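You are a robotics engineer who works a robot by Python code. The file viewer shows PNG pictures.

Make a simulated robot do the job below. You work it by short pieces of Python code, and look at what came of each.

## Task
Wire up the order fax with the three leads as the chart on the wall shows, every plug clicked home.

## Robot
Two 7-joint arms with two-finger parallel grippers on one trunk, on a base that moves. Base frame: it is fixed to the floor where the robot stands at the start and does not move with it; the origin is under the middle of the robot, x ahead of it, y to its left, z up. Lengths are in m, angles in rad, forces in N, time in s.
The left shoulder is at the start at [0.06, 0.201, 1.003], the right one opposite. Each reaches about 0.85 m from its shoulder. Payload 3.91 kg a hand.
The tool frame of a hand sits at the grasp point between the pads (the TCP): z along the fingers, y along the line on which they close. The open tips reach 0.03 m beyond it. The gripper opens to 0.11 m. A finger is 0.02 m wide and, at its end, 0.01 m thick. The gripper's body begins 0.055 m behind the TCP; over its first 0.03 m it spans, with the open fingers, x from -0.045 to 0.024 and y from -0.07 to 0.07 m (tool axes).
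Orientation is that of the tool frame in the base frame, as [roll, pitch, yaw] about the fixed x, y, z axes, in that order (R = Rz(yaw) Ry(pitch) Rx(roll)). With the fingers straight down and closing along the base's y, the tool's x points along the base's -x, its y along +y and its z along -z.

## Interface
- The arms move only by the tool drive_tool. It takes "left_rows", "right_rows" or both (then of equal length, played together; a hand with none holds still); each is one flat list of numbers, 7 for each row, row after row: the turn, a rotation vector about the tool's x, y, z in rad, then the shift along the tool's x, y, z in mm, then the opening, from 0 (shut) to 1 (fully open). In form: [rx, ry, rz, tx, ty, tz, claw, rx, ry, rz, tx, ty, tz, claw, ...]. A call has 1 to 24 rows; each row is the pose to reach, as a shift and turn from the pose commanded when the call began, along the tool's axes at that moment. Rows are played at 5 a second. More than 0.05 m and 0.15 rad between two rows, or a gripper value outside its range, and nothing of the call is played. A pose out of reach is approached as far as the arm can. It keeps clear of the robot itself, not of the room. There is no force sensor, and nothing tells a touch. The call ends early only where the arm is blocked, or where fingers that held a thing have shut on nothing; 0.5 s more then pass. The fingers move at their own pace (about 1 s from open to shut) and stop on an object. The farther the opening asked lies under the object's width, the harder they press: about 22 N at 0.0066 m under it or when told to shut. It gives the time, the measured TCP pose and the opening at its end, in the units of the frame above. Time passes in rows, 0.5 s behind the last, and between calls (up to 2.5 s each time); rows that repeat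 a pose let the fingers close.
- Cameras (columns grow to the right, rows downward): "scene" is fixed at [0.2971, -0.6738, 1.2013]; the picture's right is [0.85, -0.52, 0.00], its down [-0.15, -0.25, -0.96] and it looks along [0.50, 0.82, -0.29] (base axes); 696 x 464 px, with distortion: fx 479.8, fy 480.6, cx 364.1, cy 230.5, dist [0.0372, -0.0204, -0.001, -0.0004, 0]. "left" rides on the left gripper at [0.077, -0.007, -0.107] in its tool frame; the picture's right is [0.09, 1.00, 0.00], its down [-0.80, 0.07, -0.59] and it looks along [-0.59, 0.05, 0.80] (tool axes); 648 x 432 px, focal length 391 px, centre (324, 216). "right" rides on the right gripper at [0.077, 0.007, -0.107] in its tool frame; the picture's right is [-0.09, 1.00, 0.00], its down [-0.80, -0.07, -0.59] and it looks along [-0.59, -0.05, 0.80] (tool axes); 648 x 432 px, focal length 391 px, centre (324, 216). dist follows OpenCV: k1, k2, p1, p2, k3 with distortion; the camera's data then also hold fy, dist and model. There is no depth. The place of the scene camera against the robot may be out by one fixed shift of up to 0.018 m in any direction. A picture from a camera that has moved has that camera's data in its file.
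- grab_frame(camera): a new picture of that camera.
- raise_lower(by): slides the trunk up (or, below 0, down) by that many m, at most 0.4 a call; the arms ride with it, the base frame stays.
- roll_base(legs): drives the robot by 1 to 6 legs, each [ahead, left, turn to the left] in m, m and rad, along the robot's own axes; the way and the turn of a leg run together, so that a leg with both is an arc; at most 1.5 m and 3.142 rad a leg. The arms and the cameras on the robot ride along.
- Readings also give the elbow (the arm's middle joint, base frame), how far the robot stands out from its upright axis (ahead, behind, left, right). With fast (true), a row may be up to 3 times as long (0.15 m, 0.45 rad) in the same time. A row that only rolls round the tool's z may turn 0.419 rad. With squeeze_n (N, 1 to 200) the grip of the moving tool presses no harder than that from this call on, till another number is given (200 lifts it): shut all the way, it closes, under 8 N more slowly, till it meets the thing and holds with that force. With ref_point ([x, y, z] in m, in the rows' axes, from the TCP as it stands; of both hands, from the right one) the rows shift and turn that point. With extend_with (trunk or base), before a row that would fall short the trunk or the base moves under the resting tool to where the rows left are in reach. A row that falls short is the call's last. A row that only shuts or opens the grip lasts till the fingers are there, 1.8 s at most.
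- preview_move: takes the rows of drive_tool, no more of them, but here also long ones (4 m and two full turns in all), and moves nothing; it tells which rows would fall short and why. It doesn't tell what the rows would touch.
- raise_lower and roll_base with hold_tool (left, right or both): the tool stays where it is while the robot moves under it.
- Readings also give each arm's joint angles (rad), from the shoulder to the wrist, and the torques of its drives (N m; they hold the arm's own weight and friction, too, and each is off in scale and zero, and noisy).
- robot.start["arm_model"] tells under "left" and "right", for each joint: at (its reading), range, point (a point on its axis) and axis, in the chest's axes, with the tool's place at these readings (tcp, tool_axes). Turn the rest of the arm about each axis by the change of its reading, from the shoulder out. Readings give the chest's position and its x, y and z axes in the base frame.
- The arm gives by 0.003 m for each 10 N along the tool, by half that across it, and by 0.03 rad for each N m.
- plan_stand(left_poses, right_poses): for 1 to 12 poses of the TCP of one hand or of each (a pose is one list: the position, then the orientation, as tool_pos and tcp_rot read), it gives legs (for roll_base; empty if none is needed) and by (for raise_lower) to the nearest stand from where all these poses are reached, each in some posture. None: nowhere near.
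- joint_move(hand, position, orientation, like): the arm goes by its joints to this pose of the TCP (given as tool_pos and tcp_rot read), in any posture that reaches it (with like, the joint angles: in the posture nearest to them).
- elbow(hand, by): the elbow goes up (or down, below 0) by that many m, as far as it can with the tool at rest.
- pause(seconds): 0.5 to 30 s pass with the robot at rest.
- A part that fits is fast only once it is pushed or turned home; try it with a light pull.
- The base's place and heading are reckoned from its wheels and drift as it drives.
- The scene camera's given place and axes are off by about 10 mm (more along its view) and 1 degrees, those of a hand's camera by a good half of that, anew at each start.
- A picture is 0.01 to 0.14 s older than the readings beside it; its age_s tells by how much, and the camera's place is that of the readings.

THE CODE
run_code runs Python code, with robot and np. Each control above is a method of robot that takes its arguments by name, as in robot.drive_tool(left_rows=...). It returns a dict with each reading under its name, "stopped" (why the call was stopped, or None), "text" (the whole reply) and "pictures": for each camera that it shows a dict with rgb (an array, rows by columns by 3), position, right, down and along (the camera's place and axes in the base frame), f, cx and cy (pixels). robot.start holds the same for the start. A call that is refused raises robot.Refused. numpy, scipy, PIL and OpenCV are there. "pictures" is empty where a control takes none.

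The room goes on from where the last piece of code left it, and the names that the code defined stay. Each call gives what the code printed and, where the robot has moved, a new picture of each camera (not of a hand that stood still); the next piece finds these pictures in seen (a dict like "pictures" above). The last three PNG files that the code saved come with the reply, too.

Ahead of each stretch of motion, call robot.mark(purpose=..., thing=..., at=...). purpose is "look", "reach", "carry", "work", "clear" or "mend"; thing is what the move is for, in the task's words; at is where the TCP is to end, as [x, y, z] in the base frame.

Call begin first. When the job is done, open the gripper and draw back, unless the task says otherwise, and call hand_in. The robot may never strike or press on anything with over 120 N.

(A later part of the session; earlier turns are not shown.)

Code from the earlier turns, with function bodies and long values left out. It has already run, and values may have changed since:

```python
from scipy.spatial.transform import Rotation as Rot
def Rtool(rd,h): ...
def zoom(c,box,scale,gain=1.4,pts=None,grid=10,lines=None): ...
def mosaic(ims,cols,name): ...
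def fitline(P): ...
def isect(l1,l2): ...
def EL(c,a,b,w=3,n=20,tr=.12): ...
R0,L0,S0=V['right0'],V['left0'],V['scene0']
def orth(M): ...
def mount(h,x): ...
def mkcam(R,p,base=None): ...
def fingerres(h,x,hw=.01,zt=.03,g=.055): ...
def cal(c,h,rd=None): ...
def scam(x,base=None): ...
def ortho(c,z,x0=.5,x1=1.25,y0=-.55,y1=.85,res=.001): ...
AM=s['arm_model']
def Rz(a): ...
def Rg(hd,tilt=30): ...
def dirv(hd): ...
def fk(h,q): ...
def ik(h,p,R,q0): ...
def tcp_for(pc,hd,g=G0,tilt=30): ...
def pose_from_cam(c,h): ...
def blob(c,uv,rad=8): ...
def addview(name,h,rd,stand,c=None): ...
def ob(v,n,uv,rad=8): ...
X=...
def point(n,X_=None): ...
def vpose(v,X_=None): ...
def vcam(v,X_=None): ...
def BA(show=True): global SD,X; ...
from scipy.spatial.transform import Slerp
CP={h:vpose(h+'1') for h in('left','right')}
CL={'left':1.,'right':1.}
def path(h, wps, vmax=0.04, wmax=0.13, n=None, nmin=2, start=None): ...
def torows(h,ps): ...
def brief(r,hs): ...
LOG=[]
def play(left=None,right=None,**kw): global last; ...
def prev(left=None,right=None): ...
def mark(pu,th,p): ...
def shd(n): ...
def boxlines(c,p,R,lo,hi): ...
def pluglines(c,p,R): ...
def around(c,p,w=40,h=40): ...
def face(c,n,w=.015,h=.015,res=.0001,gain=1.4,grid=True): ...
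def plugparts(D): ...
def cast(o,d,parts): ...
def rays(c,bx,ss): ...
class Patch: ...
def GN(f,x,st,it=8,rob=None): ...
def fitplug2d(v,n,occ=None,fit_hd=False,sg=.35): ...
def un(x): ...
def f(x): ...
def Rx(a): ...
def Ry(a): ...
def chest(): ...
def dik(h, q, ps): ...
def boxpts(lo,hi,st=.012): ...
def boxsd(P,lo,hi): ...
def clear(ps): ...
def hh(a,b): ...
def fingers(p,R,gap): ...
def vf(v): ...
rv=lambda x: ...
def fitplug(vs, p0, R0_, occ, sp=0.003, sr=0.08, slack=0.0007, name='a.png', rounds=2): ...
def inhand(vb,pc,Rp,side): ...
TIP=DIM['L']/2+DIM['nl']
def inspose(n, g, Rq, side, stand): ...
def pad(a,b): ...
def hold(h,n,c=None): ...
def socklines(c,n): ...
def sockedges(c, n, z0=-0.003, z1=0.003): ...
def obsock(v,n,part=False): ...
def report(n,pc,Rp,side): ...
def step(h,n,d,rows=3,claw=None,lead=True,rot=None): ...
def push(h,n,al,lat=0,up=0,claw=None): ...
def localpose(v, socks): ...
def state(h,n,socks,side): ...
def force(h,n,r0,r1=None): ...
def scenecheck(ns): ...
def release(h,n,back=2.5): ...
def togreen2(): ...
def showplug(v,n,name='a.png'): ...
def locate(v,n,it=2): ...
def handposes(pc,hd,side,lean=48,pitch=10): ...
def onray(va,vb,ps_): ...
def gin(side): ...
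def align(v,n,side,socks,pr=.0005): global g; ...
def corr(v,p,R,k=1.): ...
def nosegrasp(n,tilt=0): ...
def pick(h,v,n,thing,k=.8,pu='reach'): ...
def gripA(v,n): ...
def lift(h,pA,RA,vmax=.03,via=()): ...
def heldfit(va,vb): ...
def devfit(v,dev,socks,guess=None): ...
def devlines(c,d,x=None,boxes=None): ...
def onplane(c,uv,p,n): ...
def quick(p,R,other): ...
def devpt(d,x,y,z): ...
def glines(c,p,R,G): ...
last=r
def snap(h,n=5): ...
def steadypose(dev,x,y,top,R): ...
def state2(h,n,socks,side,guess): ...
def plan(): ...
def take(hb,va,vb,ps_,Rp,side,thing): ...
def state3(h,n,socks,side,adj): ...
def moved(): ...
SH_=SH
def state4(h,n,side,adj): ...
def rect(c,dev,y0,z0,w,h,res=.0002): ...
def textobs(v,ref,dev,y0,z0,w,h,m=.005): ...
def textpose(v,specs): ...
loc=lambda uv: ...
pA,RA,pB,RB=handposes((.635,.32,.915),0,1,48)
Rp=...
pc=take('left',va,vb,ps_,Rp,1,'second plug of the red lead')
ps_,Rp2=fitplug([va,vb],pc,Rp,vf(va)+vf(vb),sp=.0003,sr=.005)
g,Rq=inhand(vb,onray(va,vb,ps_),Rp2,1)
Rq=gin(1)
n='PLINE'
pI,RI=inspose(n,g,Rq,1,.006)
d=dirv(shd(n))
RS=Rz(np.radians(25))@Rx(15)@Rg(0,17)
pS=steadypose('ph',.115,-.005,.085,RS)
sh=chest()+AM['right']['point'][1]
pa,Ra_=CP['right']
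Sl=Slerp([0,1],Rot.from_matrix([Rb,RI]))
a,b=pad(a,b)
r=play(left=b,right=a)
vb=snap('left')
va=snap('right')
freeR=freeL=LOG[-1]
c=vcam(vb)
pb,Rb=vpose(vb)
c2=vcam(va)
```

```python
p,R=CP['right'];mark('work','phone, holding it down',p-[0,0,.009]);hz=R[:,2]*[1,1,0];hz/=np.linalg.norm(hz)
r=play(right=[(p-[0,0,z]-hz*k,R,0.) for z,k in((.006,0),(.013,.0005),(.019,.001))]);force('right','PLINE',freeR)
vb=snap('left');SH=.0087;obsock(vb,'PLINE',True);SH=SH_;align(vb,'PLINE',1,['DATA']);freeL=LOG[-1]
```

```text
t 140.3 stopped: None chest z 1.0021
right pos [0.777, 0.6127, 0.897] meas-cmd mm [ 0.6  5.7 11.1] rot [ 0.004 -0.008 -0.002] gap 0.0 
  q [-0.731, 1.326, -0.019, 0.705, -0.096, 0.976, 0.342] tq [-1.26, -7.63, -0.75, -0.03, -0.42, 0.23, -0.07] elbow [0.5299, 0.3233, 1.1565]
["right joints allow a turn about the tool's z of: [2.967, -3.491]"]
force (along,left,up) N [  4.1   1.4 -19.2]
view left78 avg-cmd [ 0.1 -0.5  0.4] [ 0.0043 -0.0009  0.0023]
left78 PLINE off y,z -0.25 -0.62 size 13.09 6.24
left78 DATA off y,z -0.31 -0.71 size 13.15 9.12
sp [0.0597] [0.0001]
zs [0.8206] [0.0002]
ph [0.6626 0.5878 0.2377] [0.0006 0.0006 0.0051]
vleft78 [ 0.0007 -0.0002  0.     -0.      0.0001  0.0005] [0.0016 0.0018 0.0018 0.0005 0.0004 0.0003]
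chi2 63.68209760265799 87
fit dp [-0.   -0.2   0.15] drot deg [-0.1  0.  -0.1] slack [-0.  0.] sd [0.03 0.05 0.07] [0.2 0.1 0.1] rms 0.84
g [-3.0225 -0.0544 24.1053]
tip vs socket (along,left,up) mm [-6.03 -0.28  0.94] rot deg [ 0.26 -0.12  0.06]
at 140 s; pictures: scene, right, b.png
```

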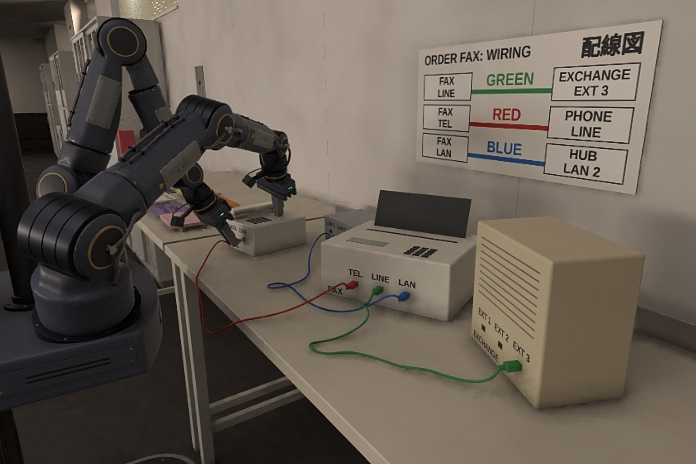

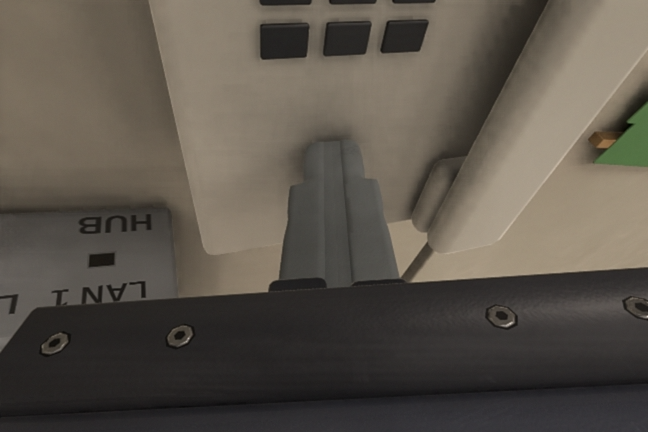

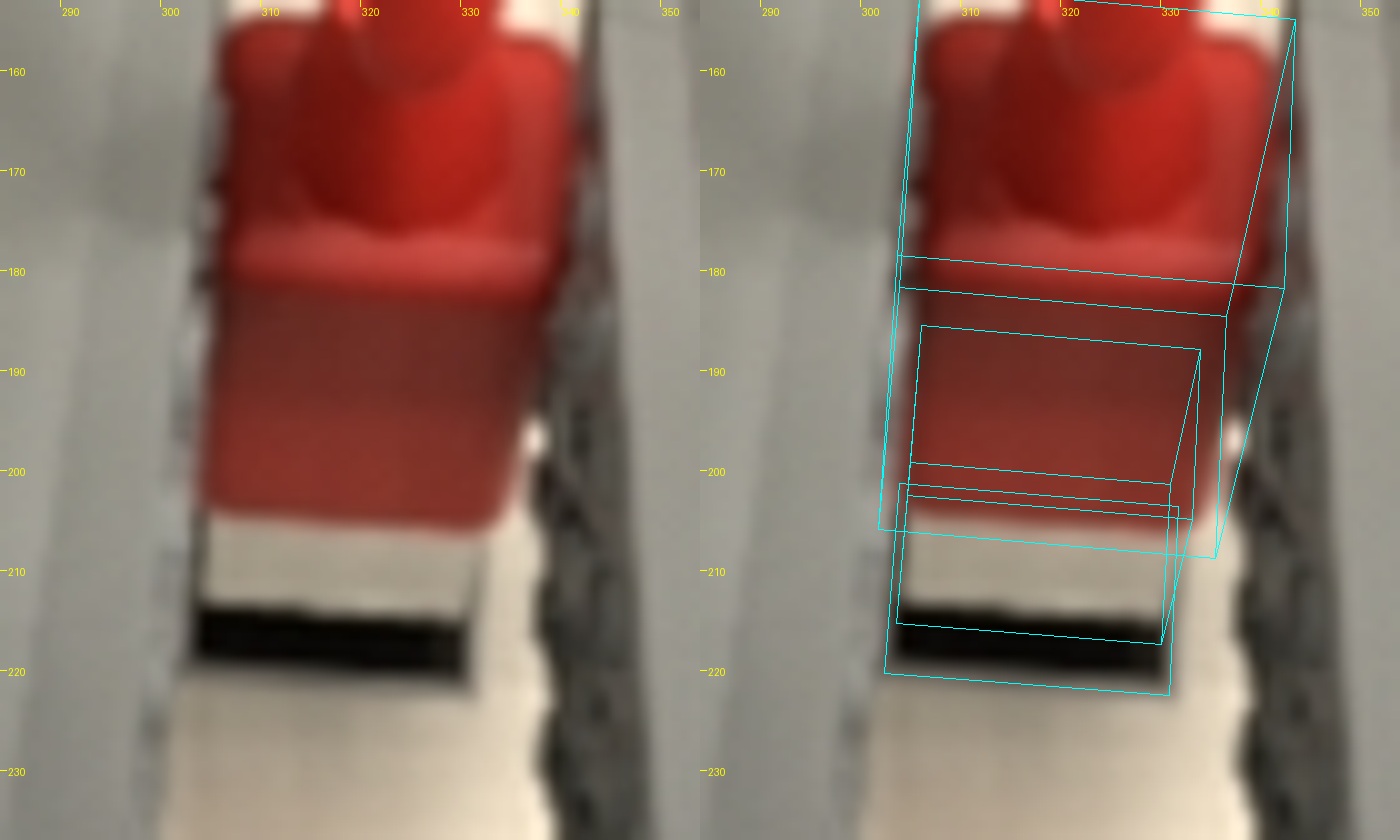

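```python
g[1]=.00015;ph0=X['ph'].copy();adj=X['v'+vb].copy()
mark('work','plug of the red lead into PHONE LINE',inspose('PLINE',g,Rq,1,-.0135)[0])
r=push('left','PLINE',[2.5,6,10],0,-.9);vb=state('left','PLINE',['DATA'],1);F=force('left','PLINE',freeL)
if F[0]<4:
    freeL=LOG[-1];pb,Rb=vpose(vb);d=dirv(shd('PLINE'));dep=(pb+Rb@g+(Rb@Rq)[:,0]*TIP-point('PLINE'))@d*1000
    p,R=CP['right'];pl,Rl=CP['left']
    r=play(right=[(p-d*k/1000,R,0.) for k in(0,1.5,3.5,3.5)],left=[(pl+d*a/1000,Rl,0.) for a in np.linspace(0,18-dep,5)[1:]]);force('right','PLINE',freeR);force('left','PLINE',freeL)
    vb=state4('left','PLINE',1,adj)
```

```text
t 141.4 stopped: None chest z 1.0018
left pos [0.6267, 0.5824, 0.8415] meas-cmd mm [-1.2  3.   2.6] rot [ 0.005  0.002 -0.   ] gap 0.0129 
  q [-0.679, 0.539, -0.805, 2.384, 0.442, -0.182, -0.25] tq [-3.27, -6.33, -0.59, -4.15, -0.06, -1.0, 0.11] elbow [0.4177, 0.5452, 1.3124]
["left joints allow a turn about the tool's z of: [4.189, -4.189]"]
view left79 avg-cmd [-2.8 -1.   1.7] [0.0039 0.0017 0.0023]
left79 adj [ 0.     -0.     -0.0001  0.0001 -0.0001  0.0001] chi2 0.1
tip vs socket (along,left,up) mm [ 1.09 -0.14  0.7 ] rot deg [0.24 0.04 0.06]
actual-cmd in socket frame [-2.89 -0.45  1.74]
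force (along,left,up) N [0.4 0.9 3.3]
t 142.5 stopped: None chest z 1.003
left pos [0.6393, 0.5855, 0.8398] meas-cmd mm [-5.   2.1  0.9] rot [-0.     0.014 -0.001] gap 0.0129 
  q [-0.667, 0.552, -0.81, 2.339, 0.436, -0.134, -0.255] tq [-3.32, -6.42, -1.18, -10.21, -0.07, -2.85, 0.13] elbow [0.428, 0.5437, 1.3095]
right pos [0.7787, 0.6124, 0.8979] meas-cmd mm [ 5.7  6.2 12. ] rot [ 0.012 -0.019 -0.001] gap 0.0 
  q [-0.731, 1.319, -0.021, 0.723, -0.098, 0.953, 0.344] tq [-4.16, -7.43, 0.29, 2.16, 0.23, 2.21, 0.08] elbow [0.5282, 0.3204, 1.1538]
["left joints allow a turn about the tool's z of: [4.189, -4.189]", "right joints allow a turn about the tool's z of: [2.967, -3.491]"]
force (along,left,up) N [ -6.2  -0.8 -16.6]
force (along,left,up) N [14.9 -1.3 -7.3]
view left80 avg-cmd [-7.6 -1.8  1.2] [ 0.0001  0.0131 -0.0002]
tip vs socket (along,left,up) mm [12.84  0.32  0.22] rot deg [ 0.22  0.71 -0.07]
at 143 s; pictures: scene, left, b.png
```

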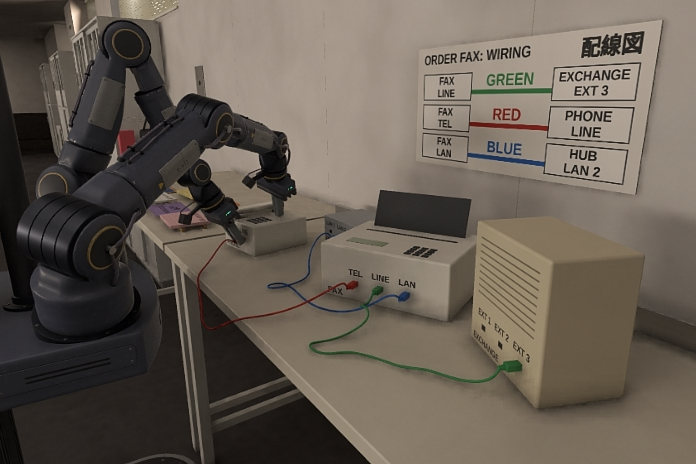

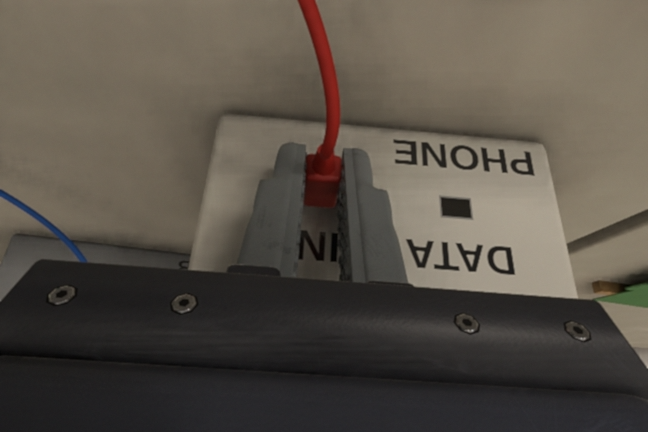

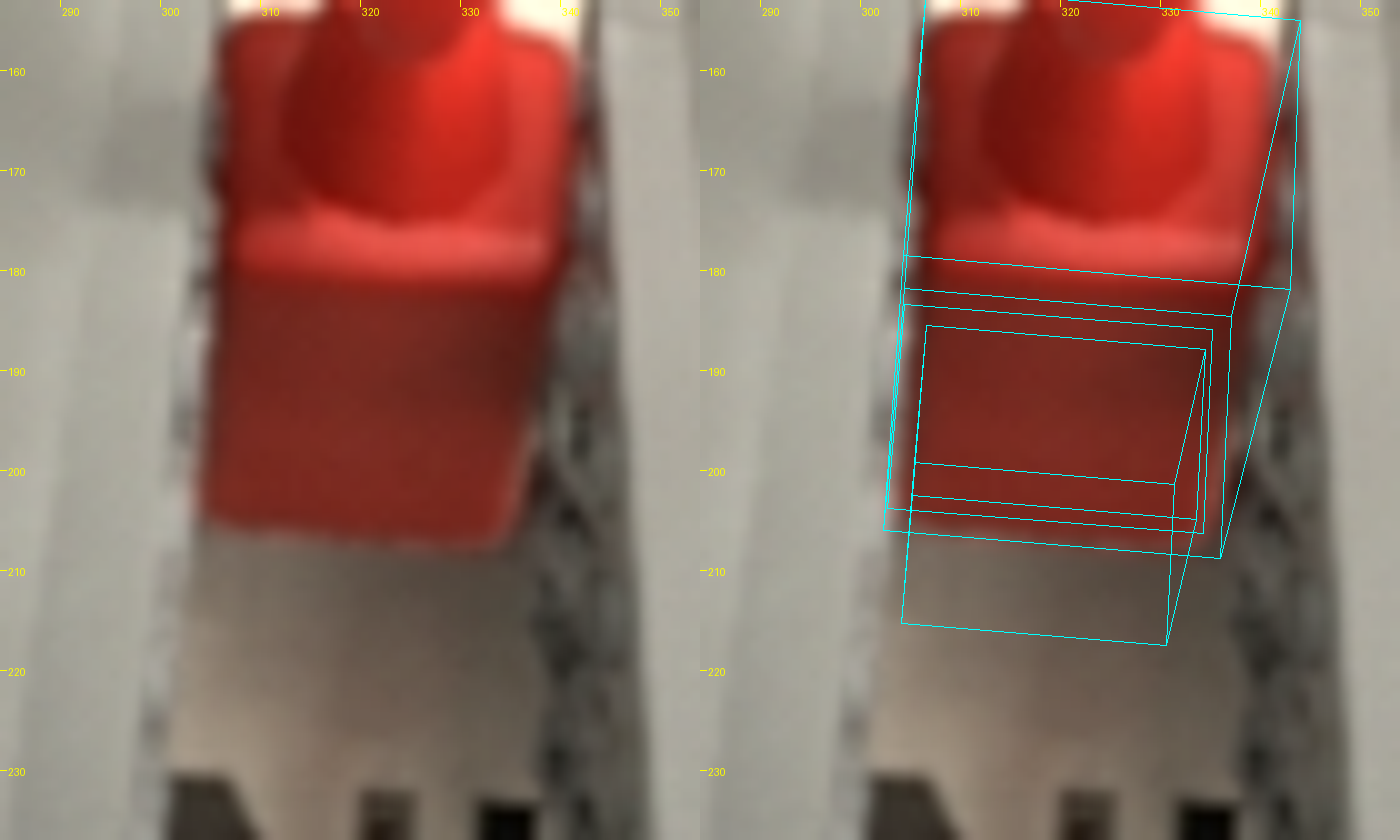

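```python
p,R=CP['right'];pl,Rl=CP['left']
r=play(right=[(p+d*a/1000,R,0.) for a in(2,3.5)],left=[(pl+d*a/1000,Rl,0.) for a in(-5,-10)]);force('right','PLINE',freeR);force('left','PLINE',freeL)
vb=state4('left','PLINE',1,adj)
```

```text
t 143.2 stopped: None chest z 1.0018
left pos [0.6388, 0.5853, 0.8393] meas-cmd mm [4.2 4.3 0.4] rot [ 0.006 -0.003  0.002] gap 0.0129 
  q [-0.661, 0.548, -0.798, 2.354, 0.435, -0.169, -0.248] tq [-3.12, -6.37, -0.08, -1.25, -0.08, 0.21, 0.16] elbow [0.4241, 0.5458, 1.311]
right pos [0.779, 0.6125, 0.8979] meas-cmd mm [ 2.6  5.5 12. ] rot [ 0.009 -0.011 -0.004] gap 0.0 
  q [-0.731, 1.323, -0.019, 0.712, -0.096, 0.967, 0.342] tq [-1.33, -6.95, -1.0, -0.07, -0.45, 0.87, -0.06] elbow [0.5303, 0.3219, 1.1535]
["left joints allow a turn about the tool's z of: [4.189, -4.189]", "right joints allow a turn about the tool's z of: [2.967, -3.491]"]
force (along,left,up) N [  1.8  -0.2 -18.7]
force (along,left,up) N [-7.2 -0.2  1.8]
view left81 avg-cmd [ 2.   0.1 -0.1] [ 0.005  -0.0026  0.0033]
tip vs socket (along,left,up) mm [12.89  0.06 -0.43] rot deg [ 0.28 -0.23  0.13]
at 143 s; pictures: scene, b.png
```

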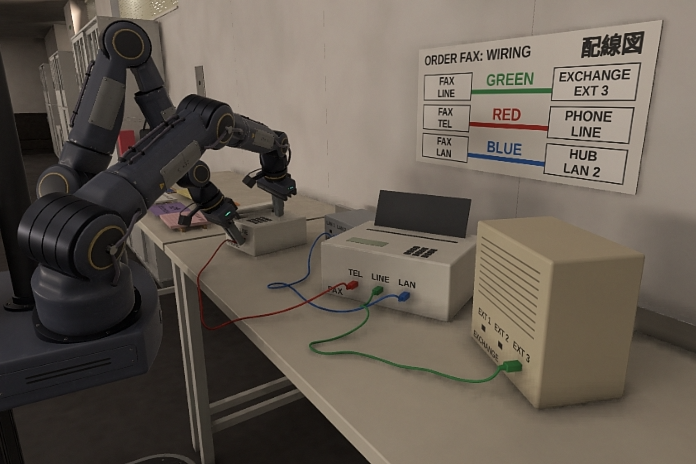

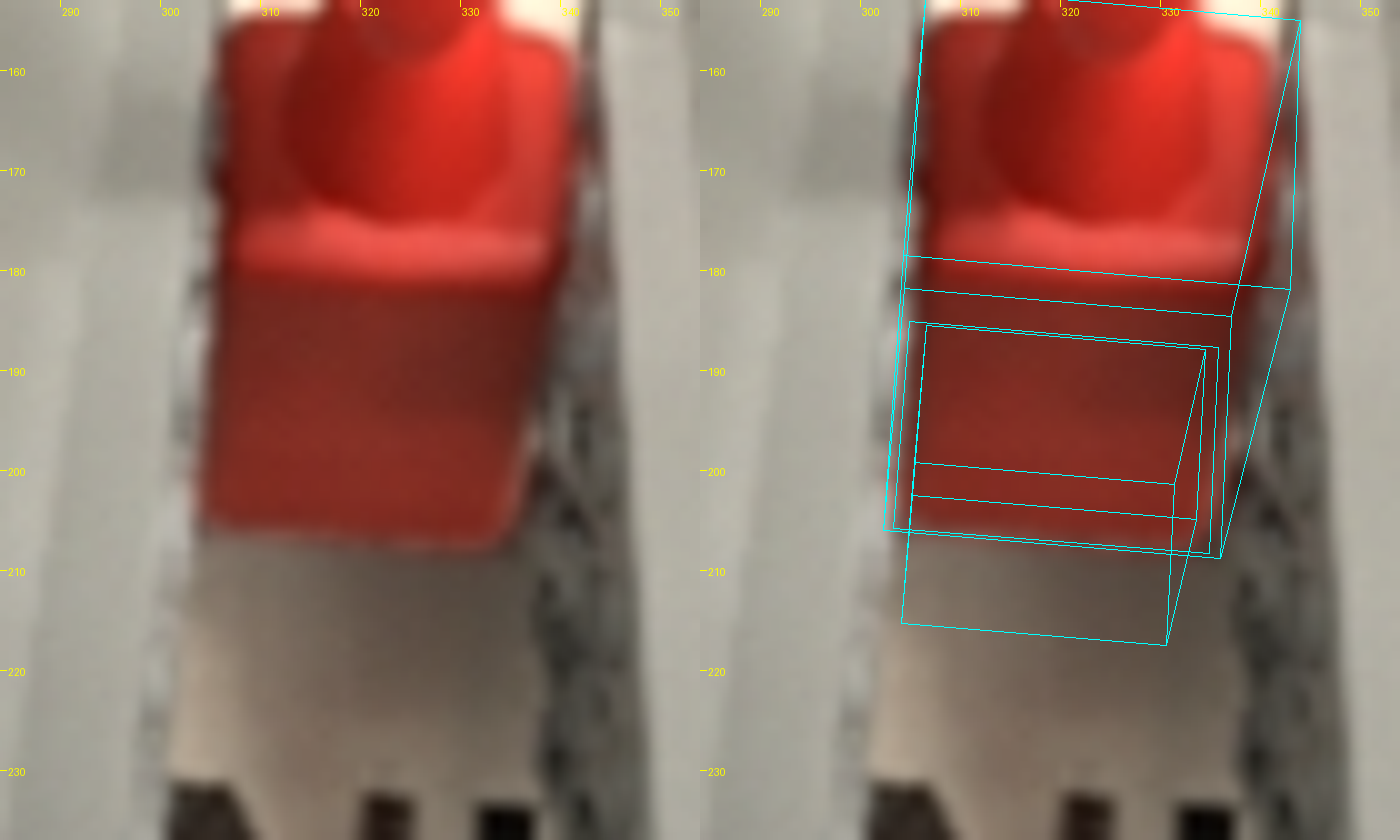

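```python
mark('clear','red plug and phone',[.585,.565,1.0]);r=release('left','PLINE',3)
p,R=CP['right'];pl,Rl=CP['left']
a=path('right',[(p+[0,0,.035],R,0),(p+[-.015,-.08,.09],R,.15),(np.array([.66,.24,1.02]),Rg(15,12),1.)],vmax=.042)
b=path('left',[(pl-Rl[:,2]*.05,Rl,.28),(np.array([.585,.565,1.0]),Rg(13,5),1.)],vmax=.025)
a,b=pad(a,b);print(len(a),clear(a),clear(b),min(hh(x,y) for x,y in zip(a,b)));assert min(hh(x,y) for x,y in zip(a,b))>.02;prev(left=b,right=a)
r=play(left=b,right=a);va=snap('right');vb=snap('left');c=moved()
cl,cr=vcam(vb),vcam(va)
mosaic([zoom(c,(335,262,425,312),7,1.6,grid=0),zoom(c,(470,325,560,385),7,1.6,grid=0),zoom(cl,around(cl,point('PLINE')+[0,.02,0],90,60),3.5,1.3,grid=0),zoom(cr,around(cr,point('LAN2'),60,40),5.25,1.5,grid=0)],2,'a.png')
zoom(c,(100,160,420,350),4.3,1.6,grid=0).save('b.png');zoom(S0,(100,160,420,350),4.3,1.6,grid=0).save('c.png')
```

```text
t 144.1 stopped: None chest z 1.0018
left pos [0.6387, 0.5847, 0.8407] meas-cmd mm [1.2 3.  1.8] rot [ 0.006 -0.003  0.004] gap 0.0291 
  q [-0.653, 0.548, -0.792, 2.351, 0.431, -0.168, -0.248] tq [-3.63, -6.04, -0.09, -3.38, -0.07, -0.54, 0.13] elbow [0.4231, 0.5484, 1.307]
["left joints allow a turn about the tool's z of: [4.189, -4.189]"]
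13 {'ph': 0.07} {'ph': 0.038} 0.037
every row is in reach
t 147.7 stopped: None chest z 1.0029
left pos [0.5855, 0.5692, 1.0001] meas-cmd mm [0.5 4.2 0.1] rot [ 0.007 -0.     0.002] gap 0.1101 
  q [-1.489, 0.651, -1.777, 2.019, 0.34, 1.087, -0.183] tq [-2.3, -2.87, -1.65, -5.89, 0.03, -0.15, 0.08] elbow [0.3009, 0.4508, 1.3213]
right pos [0.6568, 0.2471, 1.0198] meas-cmd mm [-3.2  7.1 -0.2] rot [0.004 0.002 0.003] gap 0.1098 
  q [-0.628, 0.295, -0.218, 1.784, -0.33, 1.025, 0.279] tq [-3.31, -6.46, 1.3, -6.01, 0.0, -0.32, -0.02] elbow [0.3586, 0.0894, 1.3249]
["left joints allow a turn about the tool's z of: [3.491, -4.014]", "right joints allow a turn about the tool's z of: [3.665, -3.491]"]
view right82 avg-cmd [-3.   2.5 -0. ] [0.0033 0.0021 0.0063]
view left83 avg-cmd [-1.  -0.9  0.4] [ 0.006 -0.     0.004]
fax [ 0.04 -0.02] phone [ 0.17 -0.04] ex [0.01 0.06]
at 148 s; pictures: scene, right, left, a.png, b.png, c.png
```

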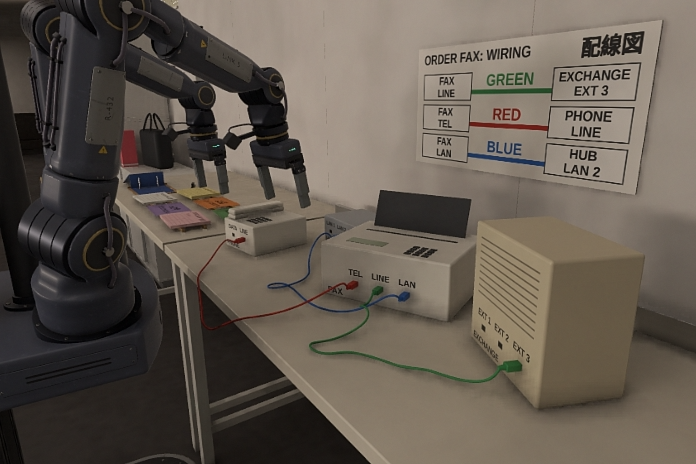

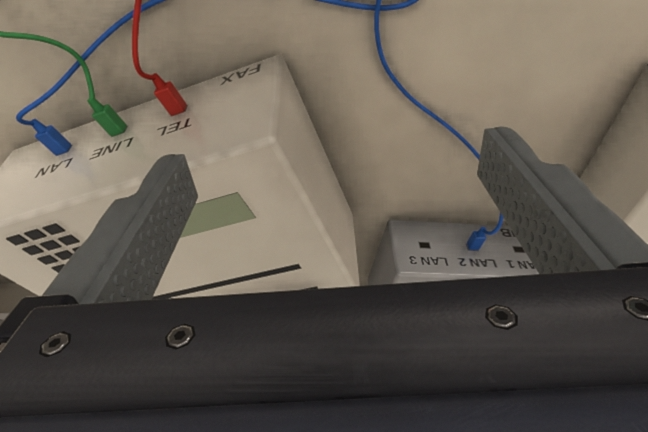

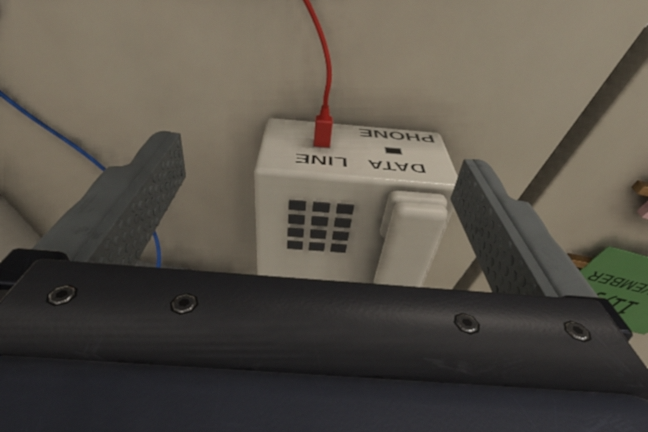

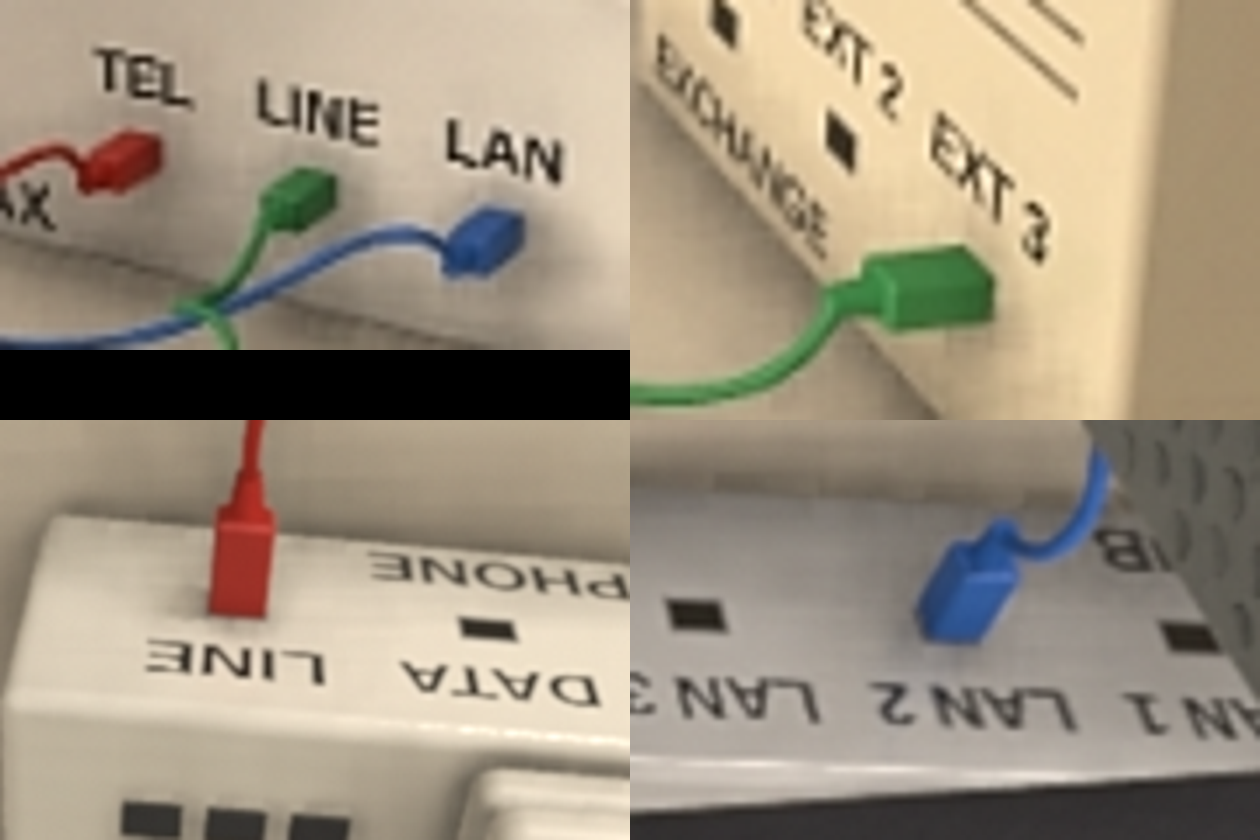

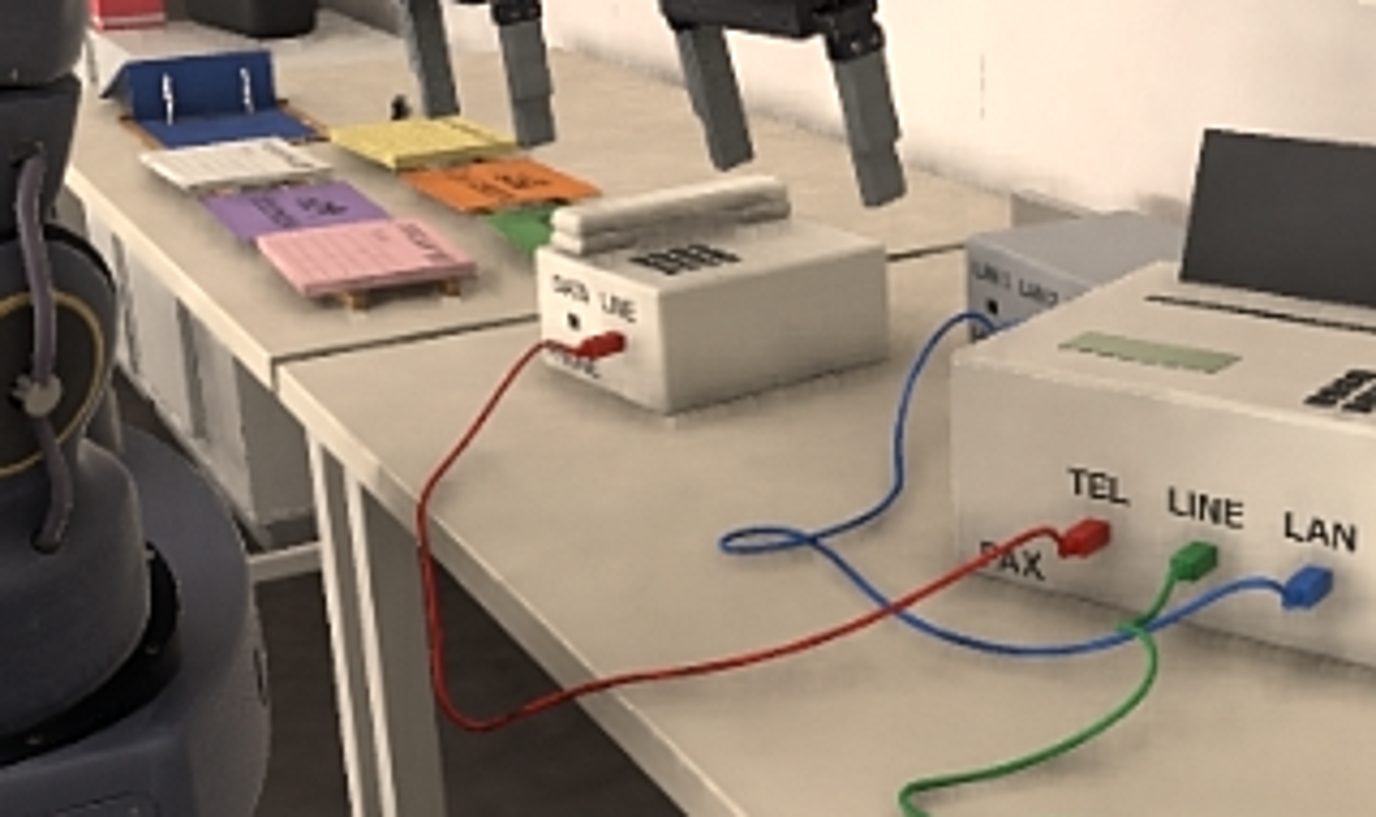

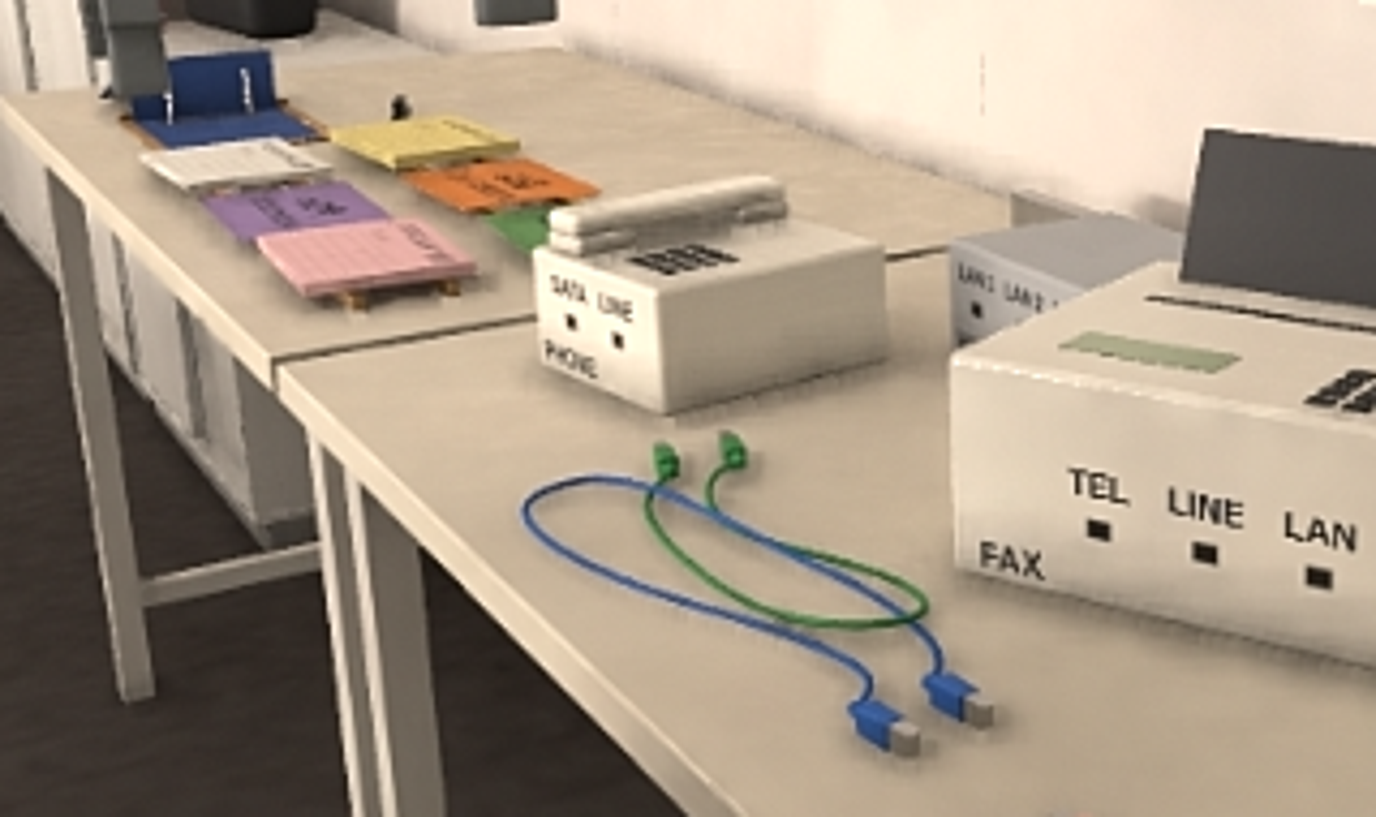

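Request:
hand_in()

```text
Handed in.
```

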